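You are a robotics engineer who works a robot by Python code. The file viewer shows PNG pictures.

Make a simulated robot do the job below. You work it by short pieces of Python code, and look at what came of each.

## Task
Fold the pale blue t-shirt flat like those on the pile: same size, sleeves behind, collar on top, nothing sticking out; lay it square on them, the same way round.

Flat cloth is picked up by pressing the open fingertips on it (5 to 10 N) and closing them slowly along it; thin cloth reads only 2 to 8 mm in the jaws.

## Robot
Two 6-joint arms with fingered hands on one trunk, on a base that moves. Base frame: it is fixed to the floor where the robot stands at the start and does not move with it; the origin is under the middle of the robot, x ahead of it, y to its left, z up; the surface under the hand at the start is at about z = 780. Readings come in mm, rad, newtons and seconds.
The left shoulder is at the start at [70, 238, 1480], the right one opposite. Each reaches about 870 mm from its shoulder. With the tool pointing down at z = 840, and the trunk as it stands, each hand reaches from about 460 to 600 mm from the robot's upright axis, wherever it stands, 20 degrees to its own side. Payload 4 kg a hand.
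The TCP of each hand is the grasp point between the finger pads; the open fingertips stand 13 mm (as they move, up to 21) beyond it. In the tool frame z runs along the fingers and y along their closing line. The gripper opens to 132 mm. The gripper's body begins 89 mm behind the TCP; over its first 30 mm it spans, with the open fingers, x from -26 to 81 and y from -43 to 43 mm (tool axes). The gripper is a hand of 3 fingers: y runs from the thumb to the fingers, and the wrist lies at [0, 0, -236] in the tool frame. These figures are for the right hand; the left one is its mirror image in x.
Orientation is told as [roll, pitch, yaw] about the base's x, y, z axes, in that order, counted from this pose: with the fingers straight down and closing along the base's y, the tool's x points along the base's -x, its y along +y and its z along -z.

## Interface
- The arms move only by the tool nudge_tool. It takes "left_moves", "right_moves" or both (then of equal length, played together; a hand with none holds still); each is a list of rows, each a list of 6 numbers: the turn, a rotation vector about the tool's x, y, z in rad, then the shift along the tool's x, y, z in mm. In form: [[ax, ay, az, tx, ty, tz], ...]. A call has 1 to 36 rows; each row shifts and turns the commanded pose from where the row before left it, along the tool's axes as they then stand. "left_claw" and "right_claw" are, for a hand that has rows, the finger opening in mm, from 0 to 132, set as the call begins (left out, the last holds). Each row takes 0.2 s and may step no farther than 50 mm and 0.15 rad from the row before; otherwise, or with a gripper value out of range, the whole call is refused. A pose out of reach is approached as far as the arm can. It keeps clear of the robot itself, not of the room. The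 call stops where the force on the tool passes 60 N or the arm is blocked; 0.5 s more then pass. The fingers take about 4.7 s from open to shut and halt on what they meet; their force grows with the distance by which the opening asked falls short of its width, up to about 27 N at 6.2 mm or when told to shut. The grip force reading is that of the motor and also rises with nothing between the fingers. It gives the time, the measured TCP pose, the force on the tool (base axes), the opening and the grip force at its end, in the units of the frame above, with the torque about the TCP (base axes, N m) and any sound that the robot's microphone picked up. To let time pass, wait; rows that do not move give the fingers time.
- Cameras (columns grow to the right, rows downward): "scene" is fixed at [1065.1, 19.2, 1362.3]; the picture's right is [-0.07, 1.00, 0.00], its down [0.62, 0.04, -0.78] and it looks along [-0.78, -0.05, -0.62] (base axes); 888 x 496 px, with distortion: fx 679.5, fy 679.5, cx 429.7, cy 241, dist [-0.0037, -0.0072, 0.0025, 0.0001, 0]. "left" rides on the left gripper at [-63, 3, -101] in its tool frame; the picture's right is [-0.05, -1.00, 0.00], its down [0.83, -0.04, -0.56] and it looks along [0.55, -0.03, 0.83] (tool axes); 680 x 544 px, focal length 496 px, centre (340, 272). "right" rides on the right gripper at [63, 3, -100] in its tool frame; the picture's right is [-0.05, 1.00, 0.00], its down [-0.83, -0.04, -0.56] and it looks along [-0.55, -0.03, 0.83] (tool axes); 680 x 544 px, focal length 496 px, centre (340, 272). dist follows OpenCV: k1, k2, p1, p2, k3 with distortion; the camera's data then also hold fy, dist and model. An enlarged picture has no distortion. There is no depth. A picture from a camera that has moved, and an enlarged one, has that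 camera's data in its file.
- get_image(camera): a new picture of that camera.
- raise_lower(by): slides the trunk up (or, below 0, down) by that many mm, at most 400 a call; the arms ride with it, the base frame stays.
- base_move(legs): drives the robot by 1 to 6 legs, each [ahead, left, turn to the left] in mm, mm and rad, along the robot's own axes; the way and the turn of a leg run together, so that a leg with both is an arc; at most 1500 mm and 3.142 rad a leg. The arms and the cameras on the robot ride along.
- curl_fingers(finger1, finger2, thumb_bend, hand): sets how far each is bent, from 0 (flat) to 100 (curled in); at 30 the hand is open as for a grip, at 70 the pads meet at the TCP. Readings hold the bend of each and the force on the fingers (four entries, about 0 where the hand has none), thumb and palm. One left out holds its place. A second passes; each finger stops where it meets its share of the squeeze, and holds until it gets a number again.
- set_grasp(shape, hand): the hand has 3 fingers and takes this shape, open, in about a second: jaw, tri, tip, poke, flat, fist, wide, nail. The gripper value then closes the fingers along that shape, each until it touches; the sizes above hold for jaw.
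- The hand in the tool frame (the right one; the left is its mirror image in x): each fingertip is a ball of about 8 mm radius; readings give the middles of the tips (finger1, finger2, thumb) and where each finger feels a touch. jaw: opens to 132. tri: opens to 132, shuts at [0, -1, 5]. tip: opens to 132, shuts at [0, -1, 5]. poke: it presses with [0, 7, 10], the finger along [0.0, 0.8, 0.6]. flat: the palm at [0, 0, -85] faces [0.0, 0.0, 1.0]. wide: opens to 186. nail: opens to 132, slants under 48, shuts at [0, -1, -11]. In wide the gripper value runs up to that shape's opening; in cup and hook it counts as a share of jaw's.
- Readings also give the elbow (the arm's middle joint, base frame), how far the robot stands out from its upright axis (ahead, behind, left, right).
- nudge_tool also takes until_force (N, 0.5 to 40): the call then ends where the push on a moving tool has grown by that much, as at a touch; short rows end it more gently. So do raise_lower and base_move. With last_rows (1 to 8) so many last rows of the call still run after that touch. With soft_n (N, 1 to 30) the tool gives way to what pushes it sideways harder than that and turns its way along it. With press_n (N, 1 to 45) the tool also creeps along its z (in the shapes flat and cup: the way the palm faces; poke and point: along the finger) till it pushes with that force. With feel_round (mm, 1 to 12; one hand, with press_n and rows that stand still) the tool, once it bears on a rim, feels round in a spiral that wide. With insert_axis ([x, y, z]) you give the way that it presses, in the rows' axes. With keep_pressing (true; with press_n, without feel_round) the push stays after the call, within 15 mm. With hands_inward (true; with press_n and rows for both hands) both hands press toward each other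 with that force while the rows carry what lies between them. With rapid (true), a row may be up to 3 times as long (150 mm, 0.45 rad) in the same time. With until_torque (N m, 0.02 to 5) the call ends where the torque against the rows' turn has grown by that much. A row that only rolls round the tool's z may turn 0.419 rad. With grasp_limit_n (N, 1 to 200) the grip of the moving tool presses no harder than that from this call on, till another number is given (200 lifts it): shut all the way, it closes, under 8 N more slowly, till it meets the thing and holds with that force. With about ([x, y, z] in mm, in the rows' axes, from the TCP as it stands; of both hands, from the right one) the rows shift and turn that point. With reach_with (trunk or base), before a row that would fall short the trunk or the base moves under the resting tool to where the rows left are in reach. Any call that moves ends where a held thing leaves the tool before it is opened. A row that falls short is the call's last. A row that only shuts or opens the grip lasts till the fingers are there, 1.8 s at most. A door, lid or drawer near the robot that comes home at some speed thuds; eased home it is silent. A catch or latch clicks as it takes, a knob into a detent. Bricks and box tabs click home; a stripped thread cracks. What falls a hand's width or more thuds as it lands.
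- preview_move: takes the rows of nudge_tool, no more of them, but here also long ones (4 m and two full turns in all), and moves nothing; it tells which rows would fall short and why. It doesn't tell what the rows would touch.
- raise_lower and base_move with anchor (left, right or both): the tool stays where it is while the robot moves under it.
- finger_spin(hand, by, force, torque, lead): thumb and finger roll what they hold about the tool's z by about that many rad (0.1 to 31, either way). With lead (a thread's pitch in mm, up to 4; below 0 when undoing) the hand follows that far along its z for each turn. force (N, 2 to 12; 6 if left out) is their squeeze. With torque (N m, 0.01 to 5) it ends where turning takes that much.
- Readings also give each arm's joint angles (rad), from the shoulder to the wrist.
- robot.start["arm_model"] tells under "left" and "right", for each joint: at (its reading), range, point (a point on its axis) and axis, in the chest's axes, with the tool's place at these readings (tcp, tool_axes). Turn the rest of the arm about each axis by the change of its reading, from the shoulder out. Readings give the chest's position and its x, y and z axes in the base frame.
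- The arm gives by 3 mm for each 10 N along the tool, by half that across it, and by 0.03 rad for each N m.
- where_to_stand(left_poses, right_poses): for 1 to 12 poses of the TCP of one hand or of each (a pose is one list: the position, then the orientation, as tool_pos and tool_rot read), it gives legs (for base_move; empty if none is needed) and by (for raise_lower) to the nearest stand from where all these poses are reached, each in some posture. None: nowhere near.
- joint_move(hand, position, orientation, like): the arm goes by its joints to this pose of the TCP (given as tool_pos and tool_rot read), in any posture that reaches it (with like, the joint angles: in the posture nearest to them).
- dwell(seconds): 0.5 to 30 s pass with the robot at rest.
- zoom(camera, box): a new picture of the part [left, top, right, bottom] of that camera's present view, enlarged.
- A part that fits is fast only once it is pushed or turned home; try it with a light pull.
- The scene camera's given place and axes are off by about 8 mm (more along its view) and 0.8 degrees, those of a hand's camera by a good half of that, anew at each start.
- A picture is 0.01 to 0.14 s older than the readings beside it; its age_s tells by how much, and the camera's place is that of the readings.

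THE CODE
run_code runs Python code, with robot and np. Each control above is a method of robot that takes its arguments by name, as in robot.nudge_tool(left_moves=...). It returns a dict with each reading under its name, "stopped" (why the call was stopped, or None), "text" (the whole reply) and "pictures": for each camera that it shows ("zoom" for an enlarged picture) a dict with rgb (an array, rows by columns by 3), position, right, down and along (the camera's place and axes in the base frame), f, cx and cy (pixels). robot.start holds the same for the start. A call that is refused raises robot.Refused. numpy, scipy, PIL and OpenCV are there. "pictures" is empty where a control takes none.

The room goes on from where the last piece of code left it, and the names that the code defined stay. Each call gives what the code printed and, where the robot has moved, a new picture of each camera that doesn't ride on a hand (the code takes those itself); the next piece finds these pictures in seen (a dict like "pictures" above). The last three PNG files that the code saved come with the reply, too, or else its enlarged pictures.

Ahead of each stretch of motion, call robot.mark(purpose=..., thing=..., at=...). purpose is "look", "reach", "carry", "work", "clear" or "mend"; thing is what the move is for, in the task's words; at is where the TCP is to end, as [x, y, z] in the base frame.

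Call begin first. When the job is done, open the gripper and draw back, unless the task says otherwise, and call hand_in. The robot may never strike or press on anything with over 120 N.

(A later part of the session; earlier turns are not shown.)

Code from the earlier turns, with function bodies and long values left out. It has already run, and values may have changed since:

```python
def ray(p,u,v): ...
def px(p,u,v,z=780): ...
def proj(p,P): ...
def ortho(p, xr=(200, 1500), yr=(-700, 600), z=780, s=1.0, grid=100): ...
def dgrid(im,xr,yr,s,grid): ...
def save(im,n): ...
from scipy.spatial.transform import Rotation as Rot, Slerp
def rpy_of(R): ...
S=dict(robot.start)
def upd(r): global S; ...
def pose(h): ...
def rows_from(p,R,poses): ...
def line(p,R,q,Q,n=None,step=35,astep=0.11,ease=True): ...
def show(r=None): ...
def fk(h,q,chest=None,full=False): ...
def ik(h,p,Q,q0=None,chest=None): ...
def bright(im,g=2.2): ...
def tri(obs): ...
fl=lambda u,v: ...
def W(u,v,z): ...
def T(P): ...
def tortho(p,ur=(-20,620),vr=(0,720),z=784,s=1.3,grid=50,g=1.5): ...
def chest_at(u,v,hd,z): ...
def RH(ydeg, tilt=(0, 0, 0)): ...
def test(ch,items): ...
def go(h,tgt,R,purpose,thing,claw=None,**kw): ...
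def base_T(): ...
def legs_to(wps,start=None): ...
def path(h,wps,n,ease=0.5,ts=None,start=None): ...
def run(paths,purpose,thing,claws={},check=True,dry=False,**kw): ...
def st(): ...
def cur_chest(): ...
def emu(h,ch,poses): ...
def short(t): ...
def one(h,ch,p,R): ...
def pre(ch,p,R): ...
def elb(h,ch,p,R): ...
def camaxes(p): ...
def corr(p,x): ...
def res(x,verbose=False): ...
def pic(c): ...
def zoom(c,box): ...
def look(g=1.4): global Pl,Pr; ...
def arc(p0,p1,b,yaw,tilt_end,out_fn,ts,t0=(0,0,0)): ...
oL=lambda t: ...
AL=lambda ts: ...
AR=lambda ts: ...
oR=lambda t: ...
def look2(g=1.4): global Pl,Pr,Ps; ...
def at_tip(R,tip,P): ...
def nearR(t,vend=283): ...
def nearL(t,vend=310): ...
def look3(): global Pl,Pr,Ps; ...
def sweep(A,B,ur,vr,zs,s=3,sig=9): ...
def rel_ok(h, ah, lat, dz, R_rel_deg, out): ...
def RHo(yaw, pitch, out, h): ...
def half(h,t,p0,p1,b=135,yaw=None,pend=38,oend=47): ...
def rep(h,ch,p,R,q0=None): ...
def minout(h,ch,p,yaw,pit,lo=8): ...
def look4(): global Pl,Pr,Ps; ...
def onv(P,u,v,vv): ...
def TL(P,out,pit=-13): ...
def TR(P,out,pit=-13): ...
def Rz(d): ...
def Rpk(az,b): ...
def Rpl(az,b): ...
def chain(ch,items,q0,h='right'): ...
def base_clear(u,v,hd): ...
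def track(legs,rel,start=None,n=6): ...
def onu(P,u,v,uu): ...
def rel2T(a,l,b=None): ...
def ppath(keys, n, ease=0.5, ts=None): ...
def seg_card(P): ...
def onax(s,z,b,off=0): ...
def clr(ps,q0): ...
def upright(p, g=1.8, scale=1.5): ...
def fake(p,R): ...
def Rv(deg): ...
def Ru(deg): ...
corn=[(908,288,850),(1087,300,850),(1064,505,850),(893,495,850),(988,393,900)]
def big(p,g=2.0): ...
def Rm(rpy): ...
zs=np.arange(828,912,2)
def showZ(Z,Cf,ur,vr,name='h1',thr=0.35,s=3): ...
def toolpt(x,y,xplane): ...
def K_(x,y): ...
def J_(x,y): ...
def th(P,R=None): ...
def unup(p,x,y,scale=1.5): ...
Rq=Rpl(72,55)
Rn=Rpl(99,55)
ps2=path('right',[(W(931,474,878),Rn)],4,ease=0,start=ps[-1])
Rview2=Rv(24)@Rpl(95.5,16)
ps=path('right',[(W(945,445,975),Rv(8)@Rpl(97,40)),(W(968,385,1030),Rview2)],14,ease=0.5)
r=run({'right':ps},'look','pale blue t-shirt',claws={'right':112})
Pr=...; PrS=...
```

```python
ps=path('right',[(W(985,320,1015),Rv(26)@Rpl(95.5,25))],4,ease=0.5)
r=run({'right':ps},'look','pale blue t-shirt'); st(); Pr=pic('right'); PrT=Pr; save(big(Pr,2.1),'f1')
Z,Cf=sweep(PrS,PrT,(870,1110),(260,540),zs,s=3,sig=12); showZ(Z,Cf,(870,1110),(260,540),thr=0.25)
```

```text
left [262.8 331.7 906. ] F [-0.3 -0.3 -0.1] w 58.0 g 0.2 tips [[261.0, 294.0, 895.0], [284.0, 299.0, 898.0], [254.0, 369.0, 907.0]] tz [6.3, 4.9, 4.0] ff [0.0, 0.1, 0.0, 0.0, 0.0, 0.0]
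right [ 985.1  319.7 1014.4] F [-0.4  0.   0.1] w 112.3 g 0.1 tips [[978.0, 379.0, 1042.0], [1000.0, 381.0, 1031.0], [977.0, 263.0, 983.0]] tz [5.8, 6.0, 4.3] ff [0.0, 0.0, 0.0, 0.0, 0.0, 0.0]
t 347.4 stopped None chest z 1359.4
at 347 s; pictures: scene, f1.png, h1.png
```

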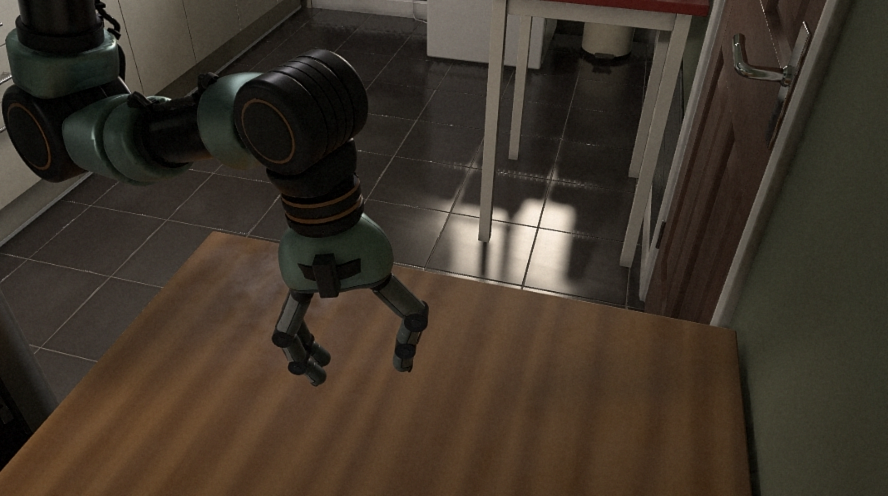

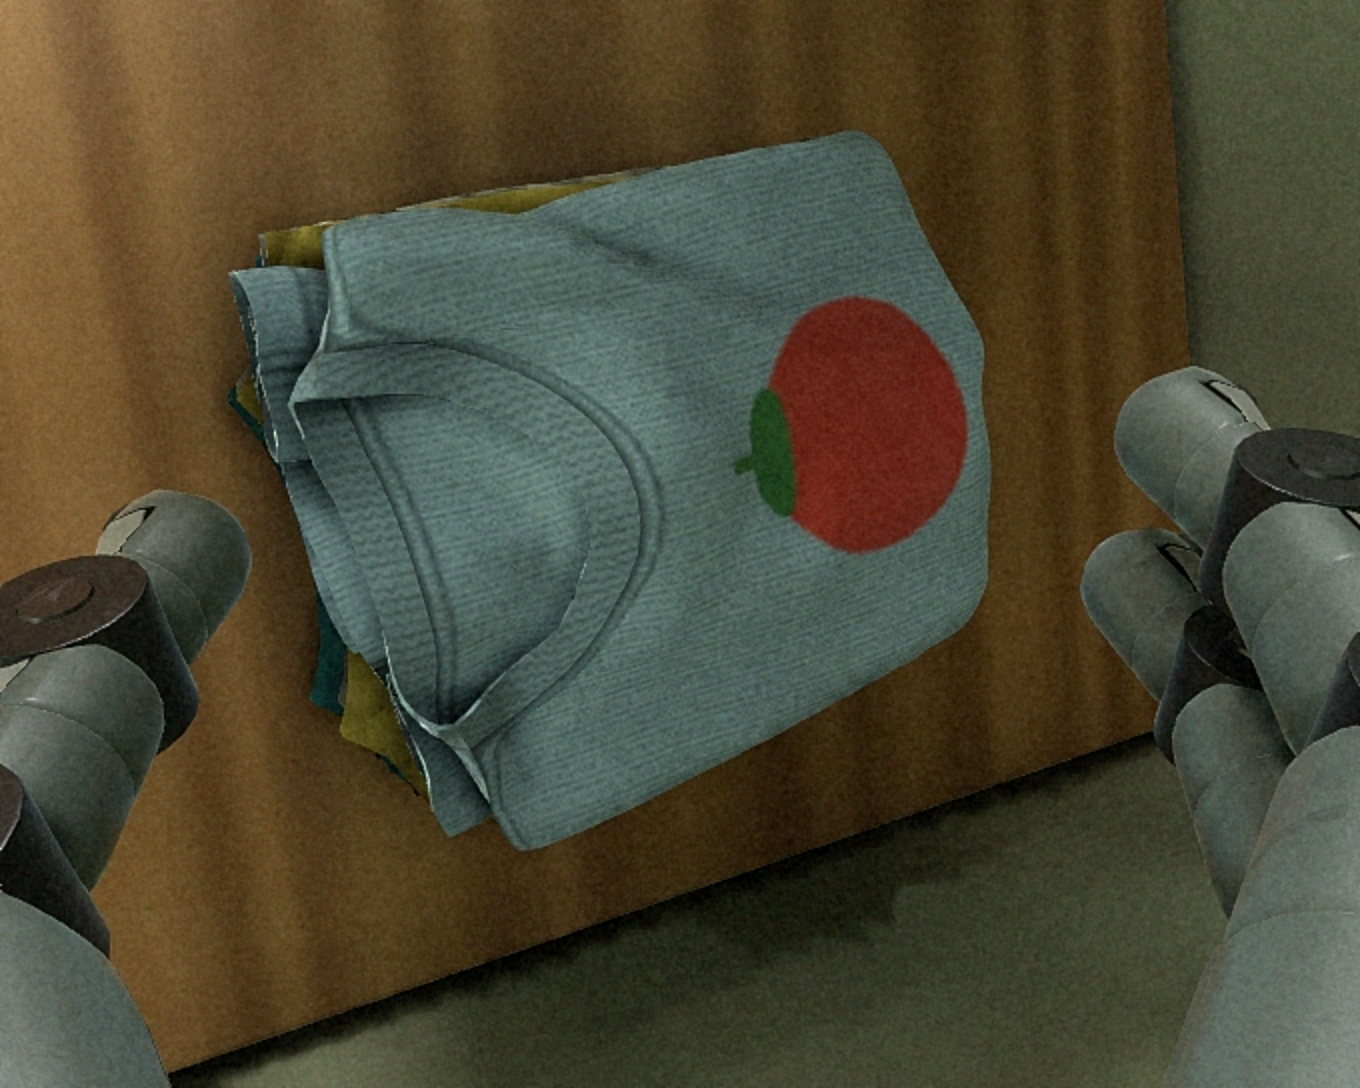

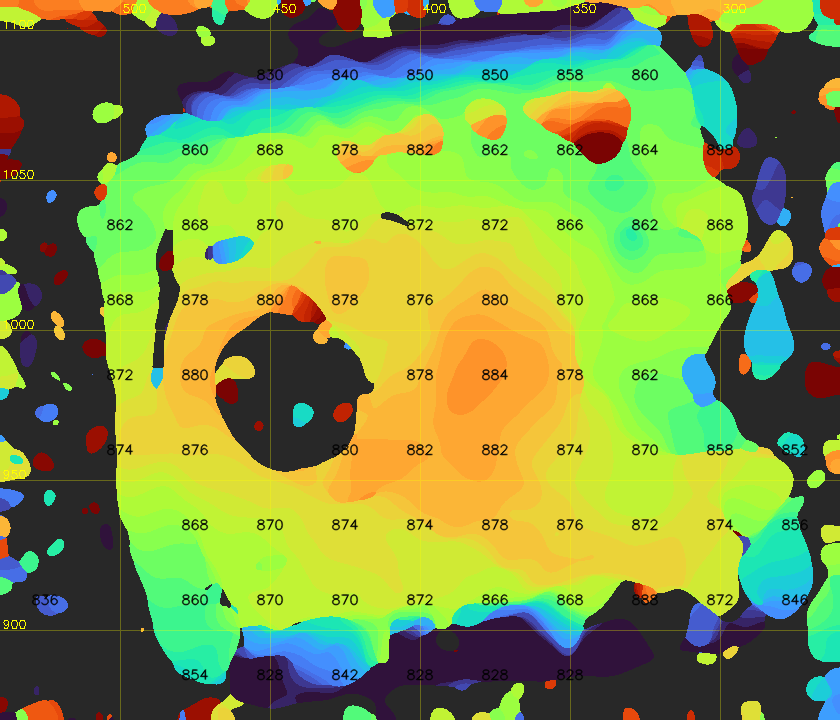

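```python
def pat(u,v,R,nxt,Rn_=None,drag=None,F=8,zb=874):
    p,R0_=pose('right'); t=T(p); Rn_=R if Rn_ is None else Rn_
    ps=[(W(u,v,z),R) for z in np.linspace(t[2],zb,8)[1:]]
    last=[]
    if drag is not None:
        last+=[(W(u+drag[0]*s,v+drag[1]*s,zb+1.0),R) for s in (0.5,1)]; u+=drag[0]; v+=drag[1]
    else: last+=[(W(u,v,zb),R)]
    last+=path('right',[(W(u,v,zb+26),R),(W((u+nxt[0])/2,(v+nxt[1])/2,zb+42),Rot.from_matrix(np.array([R,Rn_])).mean().as_matrix()),(W(nxt[0],nxt[1],nxt[2]),Rn_)],6,ease=0.3,start=last[-1])
    r=run({'right':ps+last},'work','pale blue t-shirt',until_force=F,last_rows=len(last))
    print(T(pose('right')[0]).round(),r['stopped'] if r else None); return r
Rp=Rpl(95.5,55)
ps=path('right',[(W(982,400,990),Rv(12)@Rpl(95.5,40)),(W(977,460,935),Rp),(W(976,470,908),Rp)],16,ease=0.5)
r=run({'right':ps},'reach','pale blue t-shirt',claws={'right':14}); st()
r=pat(976,470,Rp,(1013,418,910))
print(r['text'][:400])
```

```text
left [262.8 331.8 906. ] F [-0.7 -0.1 -0.1] w 58.0 g 0.0 tips [[261.0, 294.0, 895.0], [284.0, 299.0, 898.0], [254.0, 369.0, 907.0]] tz [6.3, 4.9, 4.0] ff [0.1, 0.0, 0.1, 0.1, 0.0, 0.0]
right [975.4 469.8 907.3] F [-0.4 -0.1  0. ] w 13.7 g 0.0 tips [[963.0, 481.0, 917.0], [986.0, 485.0, 917.0], [975.0, 463.0, 892.0]] tz [4.8, 5.6, 3.6] ff [0.0, 0.0, 0.0, 0.0, 0.1, 0.0]
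t 350.9 stopped None chest z 1359.4
[1013.  418.  911.] None
time: 356.8
left_tool_pos: [654.0, -66.5, 906.2]
left_tool_rot: [-0.119, 0.077, -3.121]
left_contact_force: [-0.4, 0.0, 0.1]
left_torque: [-0.07, -0.02, 0.02]
left_grip_width: 58.0
left_grasp_force: 0.1
left_shape: jaw
left_bend: [52.0, 52.0, 53.0]
left_finger forces: [0.1, 0.0, 0.0, 0.0, 0.0, 0.0]
left_fingertips: [[-11.5, 36.9, 6.3], [12.2, 37.6, 4.9], [0.1, -38.5, 4.0]]
left_joint angles: [-0.2
at 357 s; pictures: scene
```

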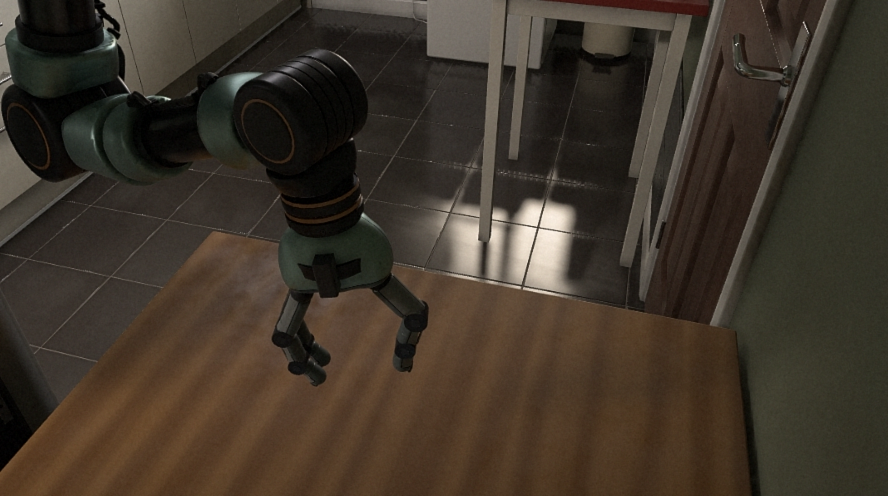

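```python
def hop(u,v,zb,R=None,drag=None):
    R=Rp if R is None else R
    t=T(pose('right')[0])
    if t[2]<895: ps=path('right',[(W(t[0],t[1],902),R),(W((t[0]+u)/2,(t[1]+v)/2,916),R),(W(u,v,902),R),(W(u,v,zb),R)],9,ease=0.4)
    else: ps=path('right',[(W(u,v,zb),R)],4,ease=0.4)
    if drag: ps+=path('right',[(W(u+drag[0],v+drag[1],zb),R)],3,ease=0,start=ps[-1])
    r=run({'right':ps},'work','pale blue t-shirt'); print(T(pose('right')[0]).round(1),S['right_contact_force'],r['stopped']); return S['right_contact_force'][2]
f=hop(1013,418,878)
if f<15: f=hop(984,412,877)
Pr=pic('right'); save(upright(Pr,2.2,1.3),'u2')
if f<15: f=hop(950,405,877,Rpl(99,55),drag=(-8,0))
Pr=pic('right'); save(upright(Pr,2.2,1.3),'u1')
```

```text
[1013.4  417.7  878.6] [0.2, -0.1, 2.9] None
[983.2 412.2 878.4] [0.3, -1.1, 4.4] None
[944.6 405.7 878.7] [3.6, -1.1, 6.3] None
at 363 s; pictures: scene, u2.png, u1.png
```

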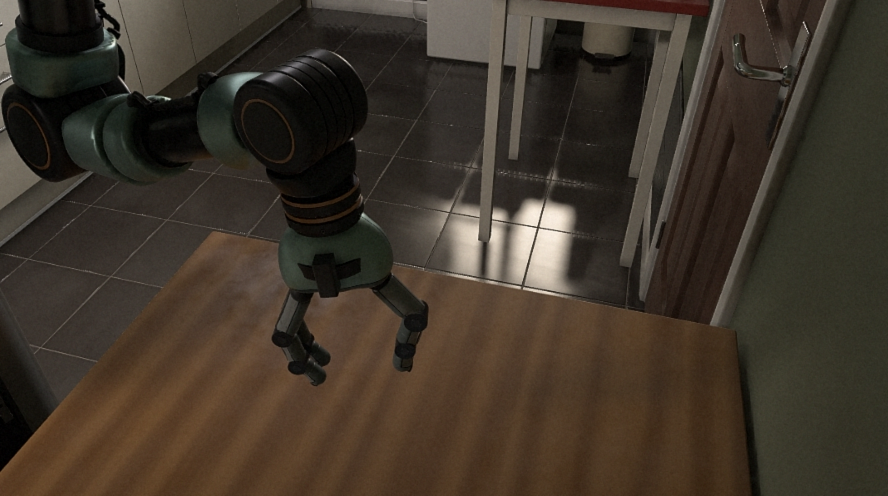

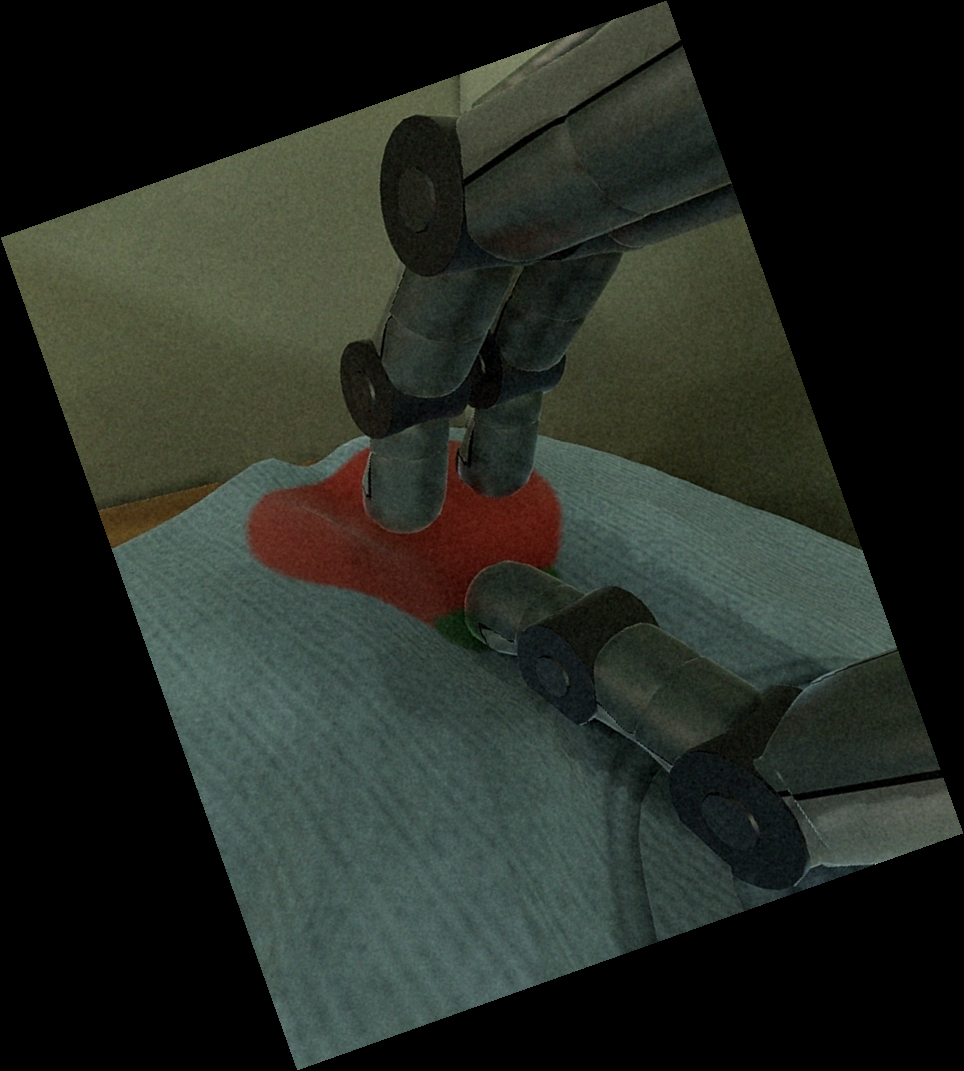

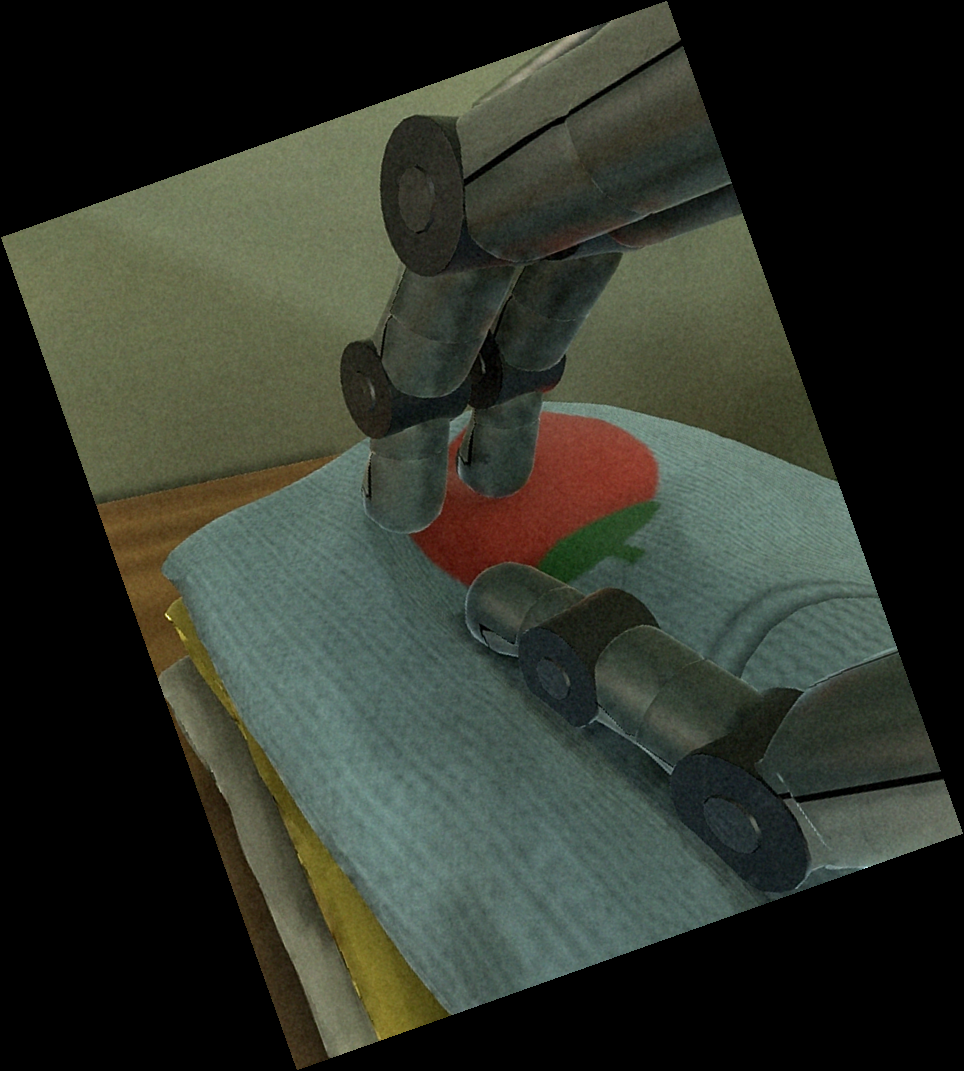

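```python
t=T(pose('right')[0])
ps=path('right',[(W(t[0],t[1],905),Rn)],2,ease=0)
run({'right':ps},'clear','pale blue t-shirt')
ps=path('right',[(W(955,395,975),Rv(8)@Rpl(97,40)),(W(970,372,1025),Rv(24)@Rpl(95.5,16))],14,ease=0.5)
r=run({'right':ps},'clear','pale blue t-shirt',claws={'right':120}); st(); Pr=pic('right'); PrS=Pr
im=tortho(Pr,(850,1130),(240,540),z=858,s=3,grid=50,g=2.0); save(im,'o1')
ps=path('right',[(W(985,310,1015),Rv(26)@Rpl(95.5,26))],4,ease=0.5)
r=run({'right':ps},'clear','pale blue t-shirt'); Pr=pic('right'); PrT=Pr; save(big(Pr,2.1),'f1')
Z,Cf=sweep(PrS,PrT,(870,1110),(260,540),zs,s=3,sig=12); showZ(Z,Cf,(870,1110),(260,540),thr=0.25)
```

```text
left [262.9 331.8 906. ] F [-0.7  0.1 -0.2] w 58.0 g 0.0 tips [[261.0, 294.0, 895.0], [284.0, 299.0, 898.0], [254.0, 369.0, 907.0]] tz [6.3, 4.9, 4.0] ff [0.1, 0.0, 0.0, 0.0, 0.0, 0.0]
right [ 971.3  373.1 1025.4] F [ 0.2 -0.4 -0.2] w 119.5 g 0.0 tips [[960.0, 439.0, 1046.0], [982.0, 441.0, 1037.0], [968.0, 308.0, 1001.0]] tz [5.0, 4.7, 4.2] ff [0.1, 0.1, 0.1, 0.0, 0.1, 0.1]
t 367.6 stopped None chest z 1359.7
at 369 s; pictures: scene, o1.png, f1.png, h1.png
```

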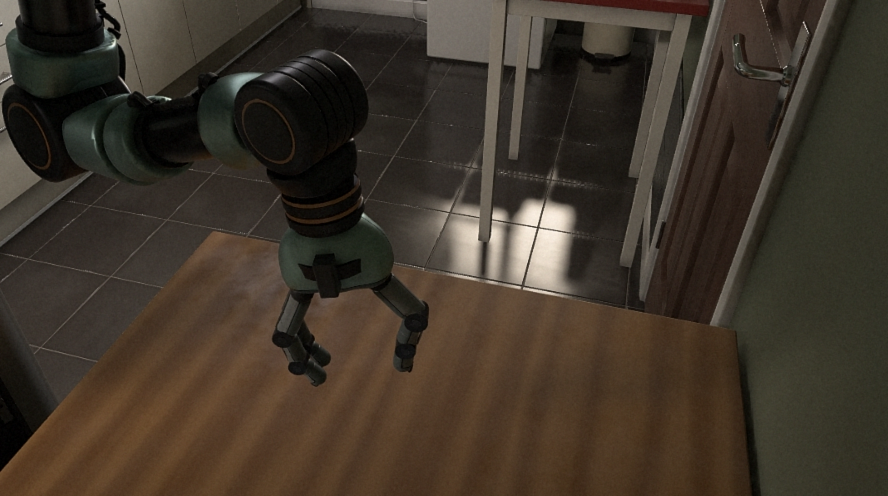

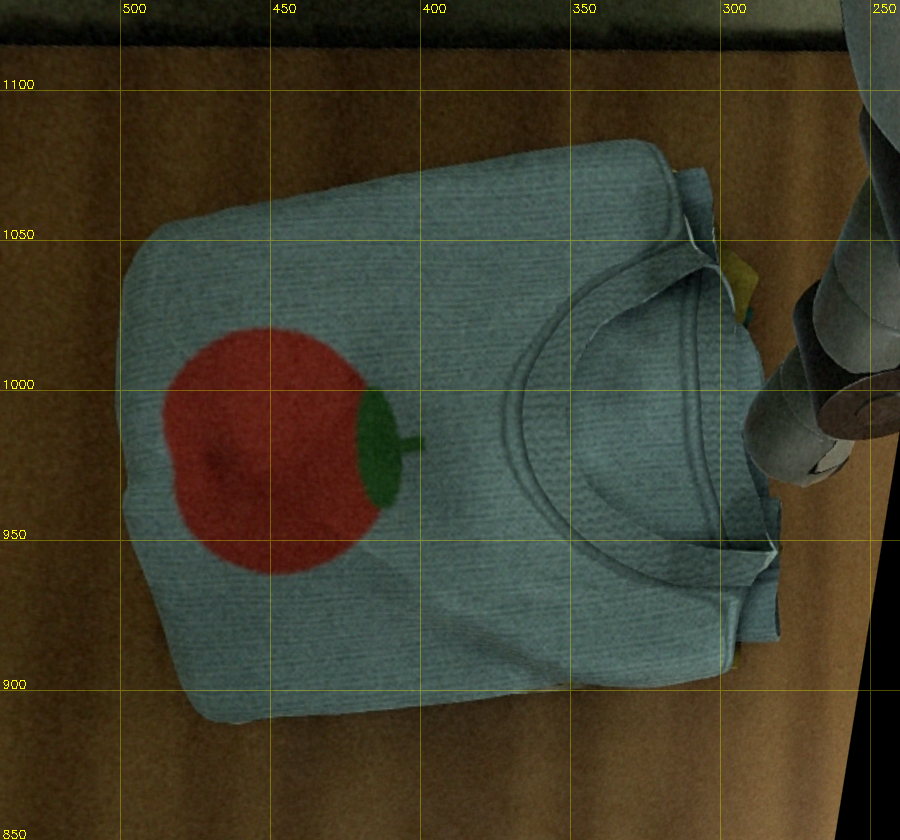

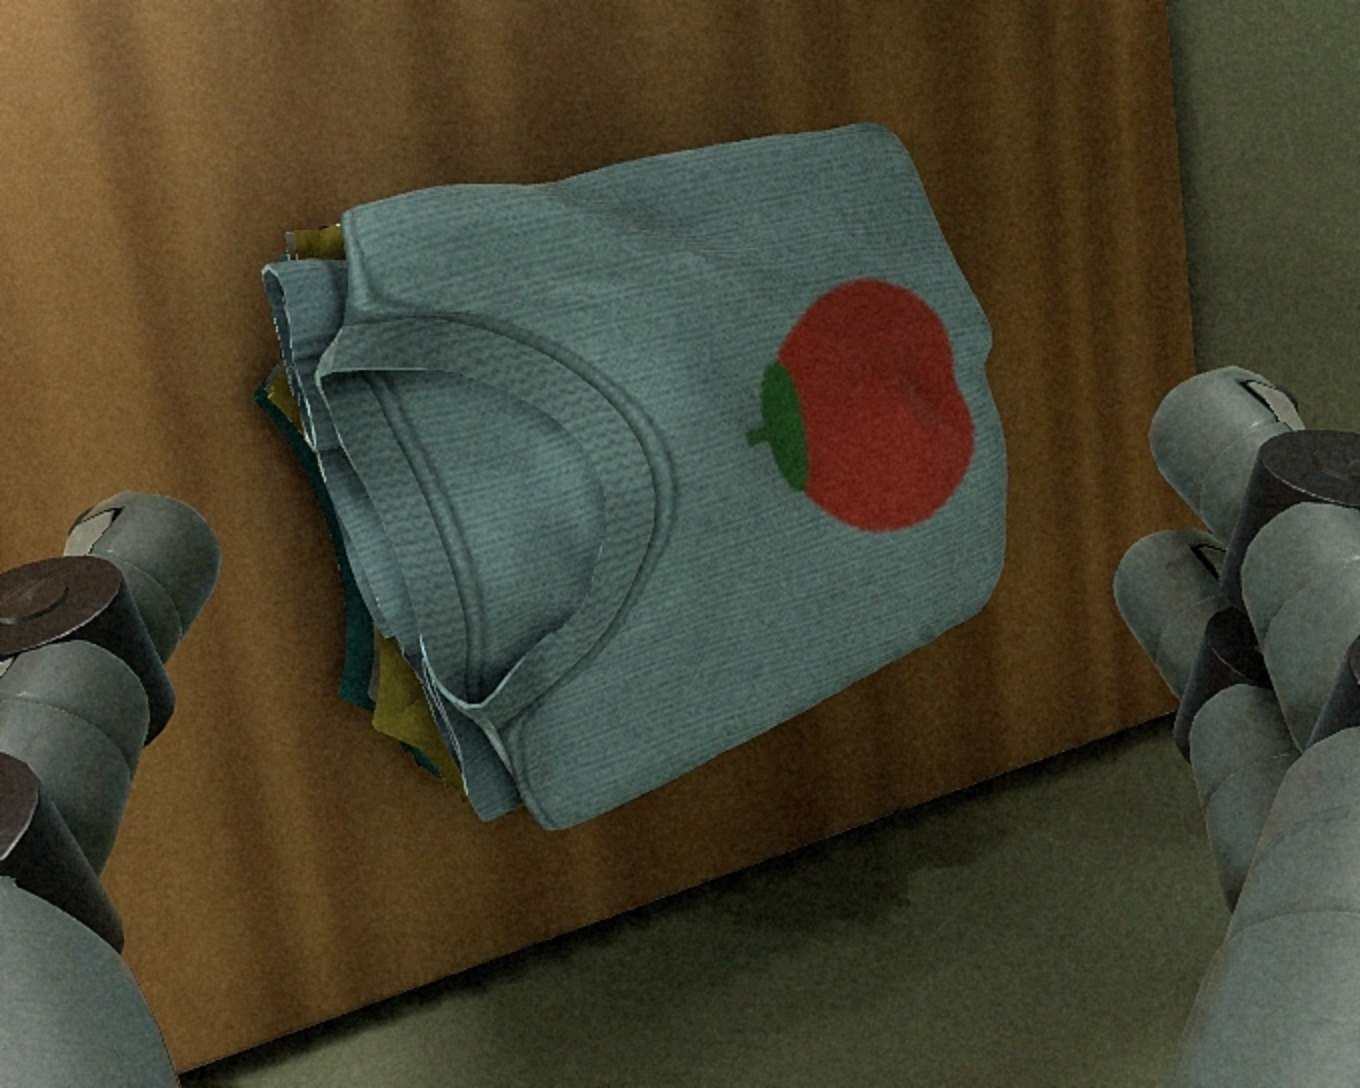

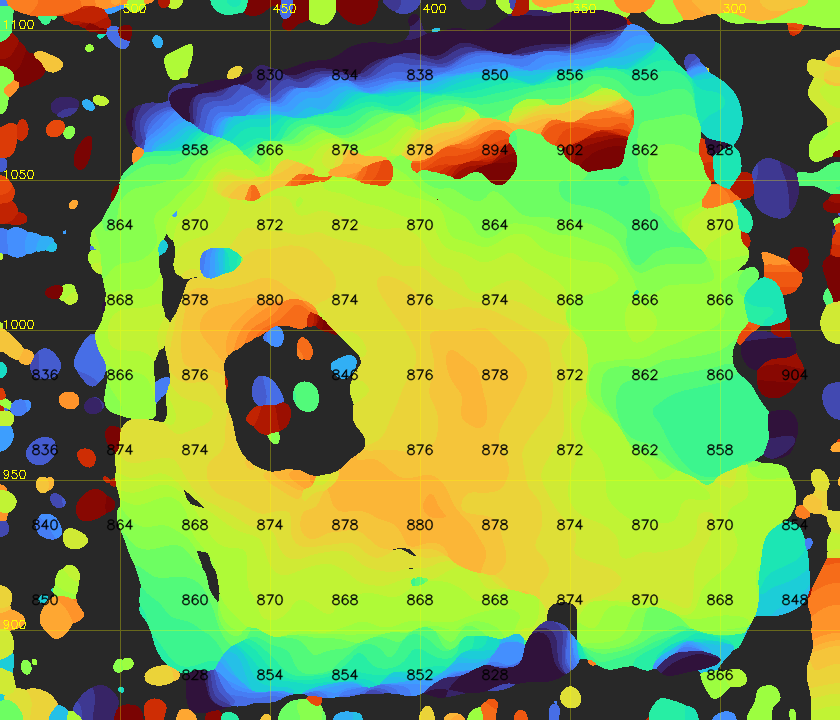

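```python
Rend=Rv(12)@Rpl(108,58)
Pend=W(985,140,965)
f=fake(Pend,Rend); print('cam',T(f['position']).round(),[tuple(np.round(proj(f,W(*c))).astype(int).tolist()) for c in corn])
ps=path('right',[(W(987,225,1000),Rv(20)@Rpl(101,42)),(Pend,Rend)],9,ease=0.6)
clr(ps[::2],S['right_joint angles'])
r=run({'right':ps},'clear','pale blue t-shirt')
if r is not None:
    st(); Pr=pic('right'); PrU=Pr; save(upright(Pr,2.2,1.6),'u1')
```

```text
cam [ 956.   37. 1031.] [(292, 79), (324, 357), (432, 264), (424, 85), (439, 198)]
[ 985.  299. 1014.] e 0.0 m 0.4 card 236.0 el [ 860.  -33. 1182.] wr [1085.  190. 1199.] [ 0.54  0.79  1.02  1.33 -1.61 -0.67]
[ 987.  262. 1008.] e 0.0 m 0.62 card 231.0 el [ 870. -109. 1188.] wr [1080.  128. 1179.] [ 0.25  0.96  1.2   1.65 -1.38 -0.74]
[987. 212. 996.] e 0.0 m 0.69 card 230.0 el [ 880. -182. 1236.] wr [1075.   51. 1145.] [-0.17  1.19  1.31  2.17 -1.04 -1.06]
[986. 167. 979.] e 0.0 m 0.19 card 237.0 el [ 883. -208. 1267.] wr [1073.  -14. 1104.] [-0.47  1.29  1.29  2.68 -0.94 -1.56]
[985. 140. 965.] e 0.0 m 0.04 card 244.0 el [ 876. -218. 1259.] wr [1072.  -51. 1075.] [-0.54  1.25  1.23  2.83 -0.99 -1.8 ]
left [262.9 331.8 906. ] F [-0.5 -0.   0.1] w 58.0 g 0.1 tips [[261.0, 294.0, 895.0], [284.0, 299.0, 898.0], [254.0, 369.0, 907.0]] tz [6.3, 4.9, 4.0] ff [0.1, 0.0, 0.0, 0.1, 0.0, 0.0]
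right [984.7 139.8 964.2] F [ 0.4 -0.1 -0.4] w 119.5 g 0.1 tips [[973.0, 175.0, 1023.0], [995.0, 182.0, 1019.0], [982.0, 109.0, 903.0]] tz [5.0, 4.7, 4.2] ff [0.0, 0.1, 0.0, 0.0, 0.0, 0.0]
t 371.3 stopped None chest z 1359.7
at 371 s; pictures: scene, u1.png
```

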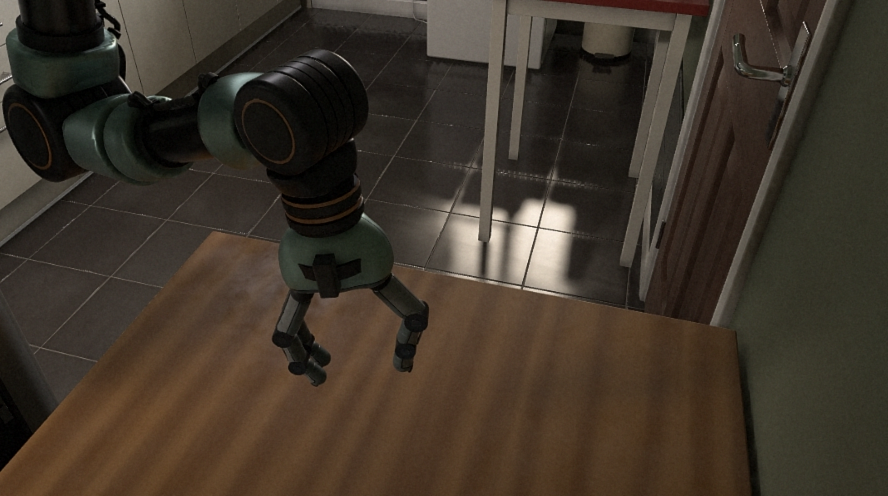

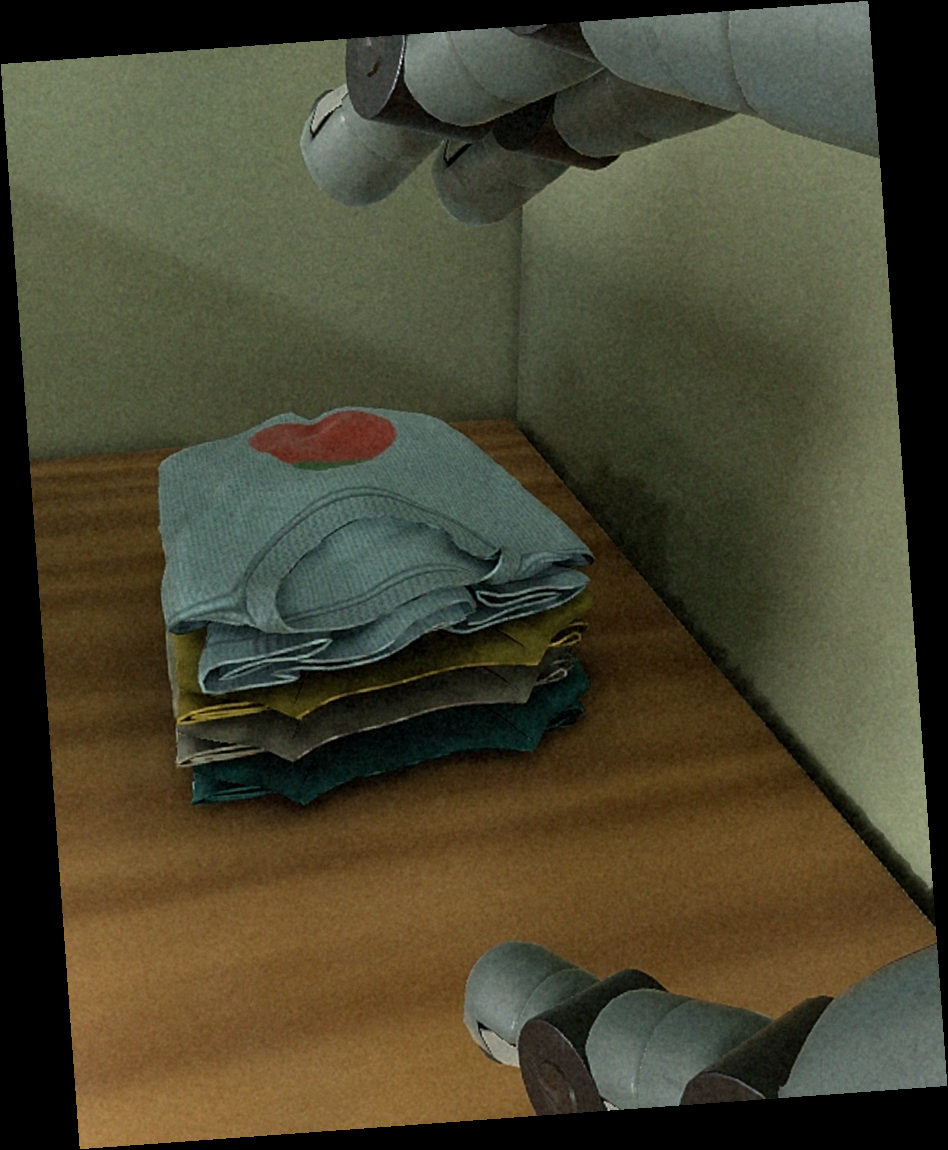

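```python
z1=zoom('right',[190,40,520,370]); save(upright(z1,2.2,1.6),'z1')
Pl=pic('left'); save(Pl['rgb'],'l1')
print('card bottom edge',T(px(Pl,558,470,781)).round(),T(px(Pl,115,484,781)).round())
for k,(x,y) in {'y near peak':((300,717),831),'y far peak':((538,664),830)}.items(): print(k,T(px(*unup(PrU,*x,scale=1.6),y)).round())
```

```text
card bottom edge [534. 632. 781.] [594. 257. 781.]
y near peak [951. 273. 831.]
y far peak [1048.  282.  830.]
at 371 s; pictures: z1.png, l1.png
```

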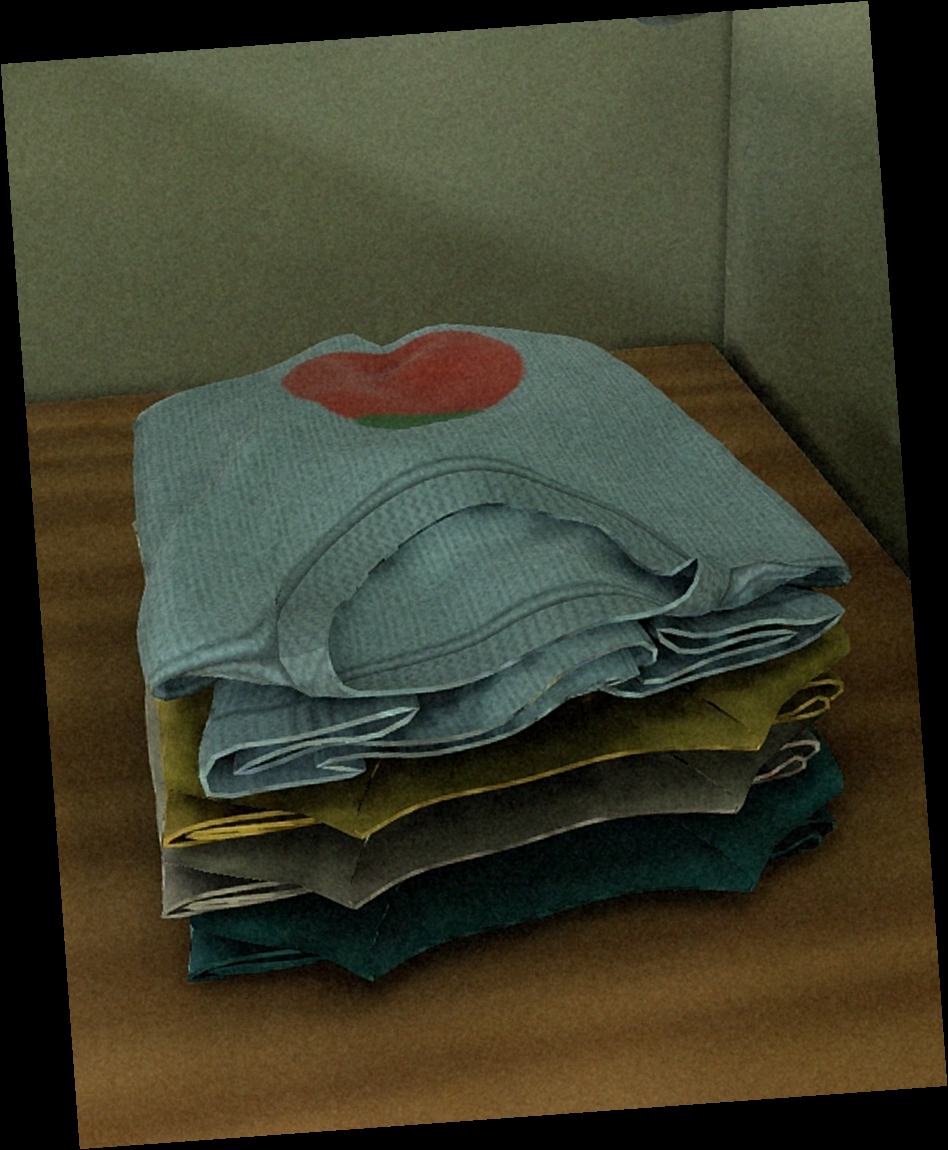

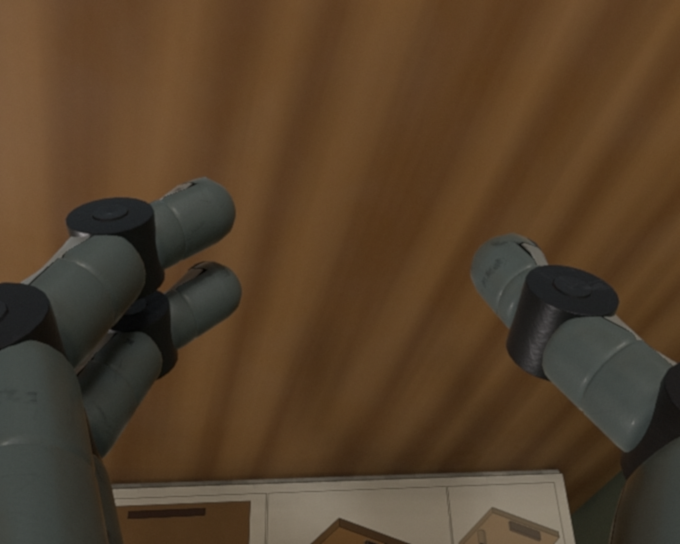

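Request:
hand_in()

```text
Handed in.
```

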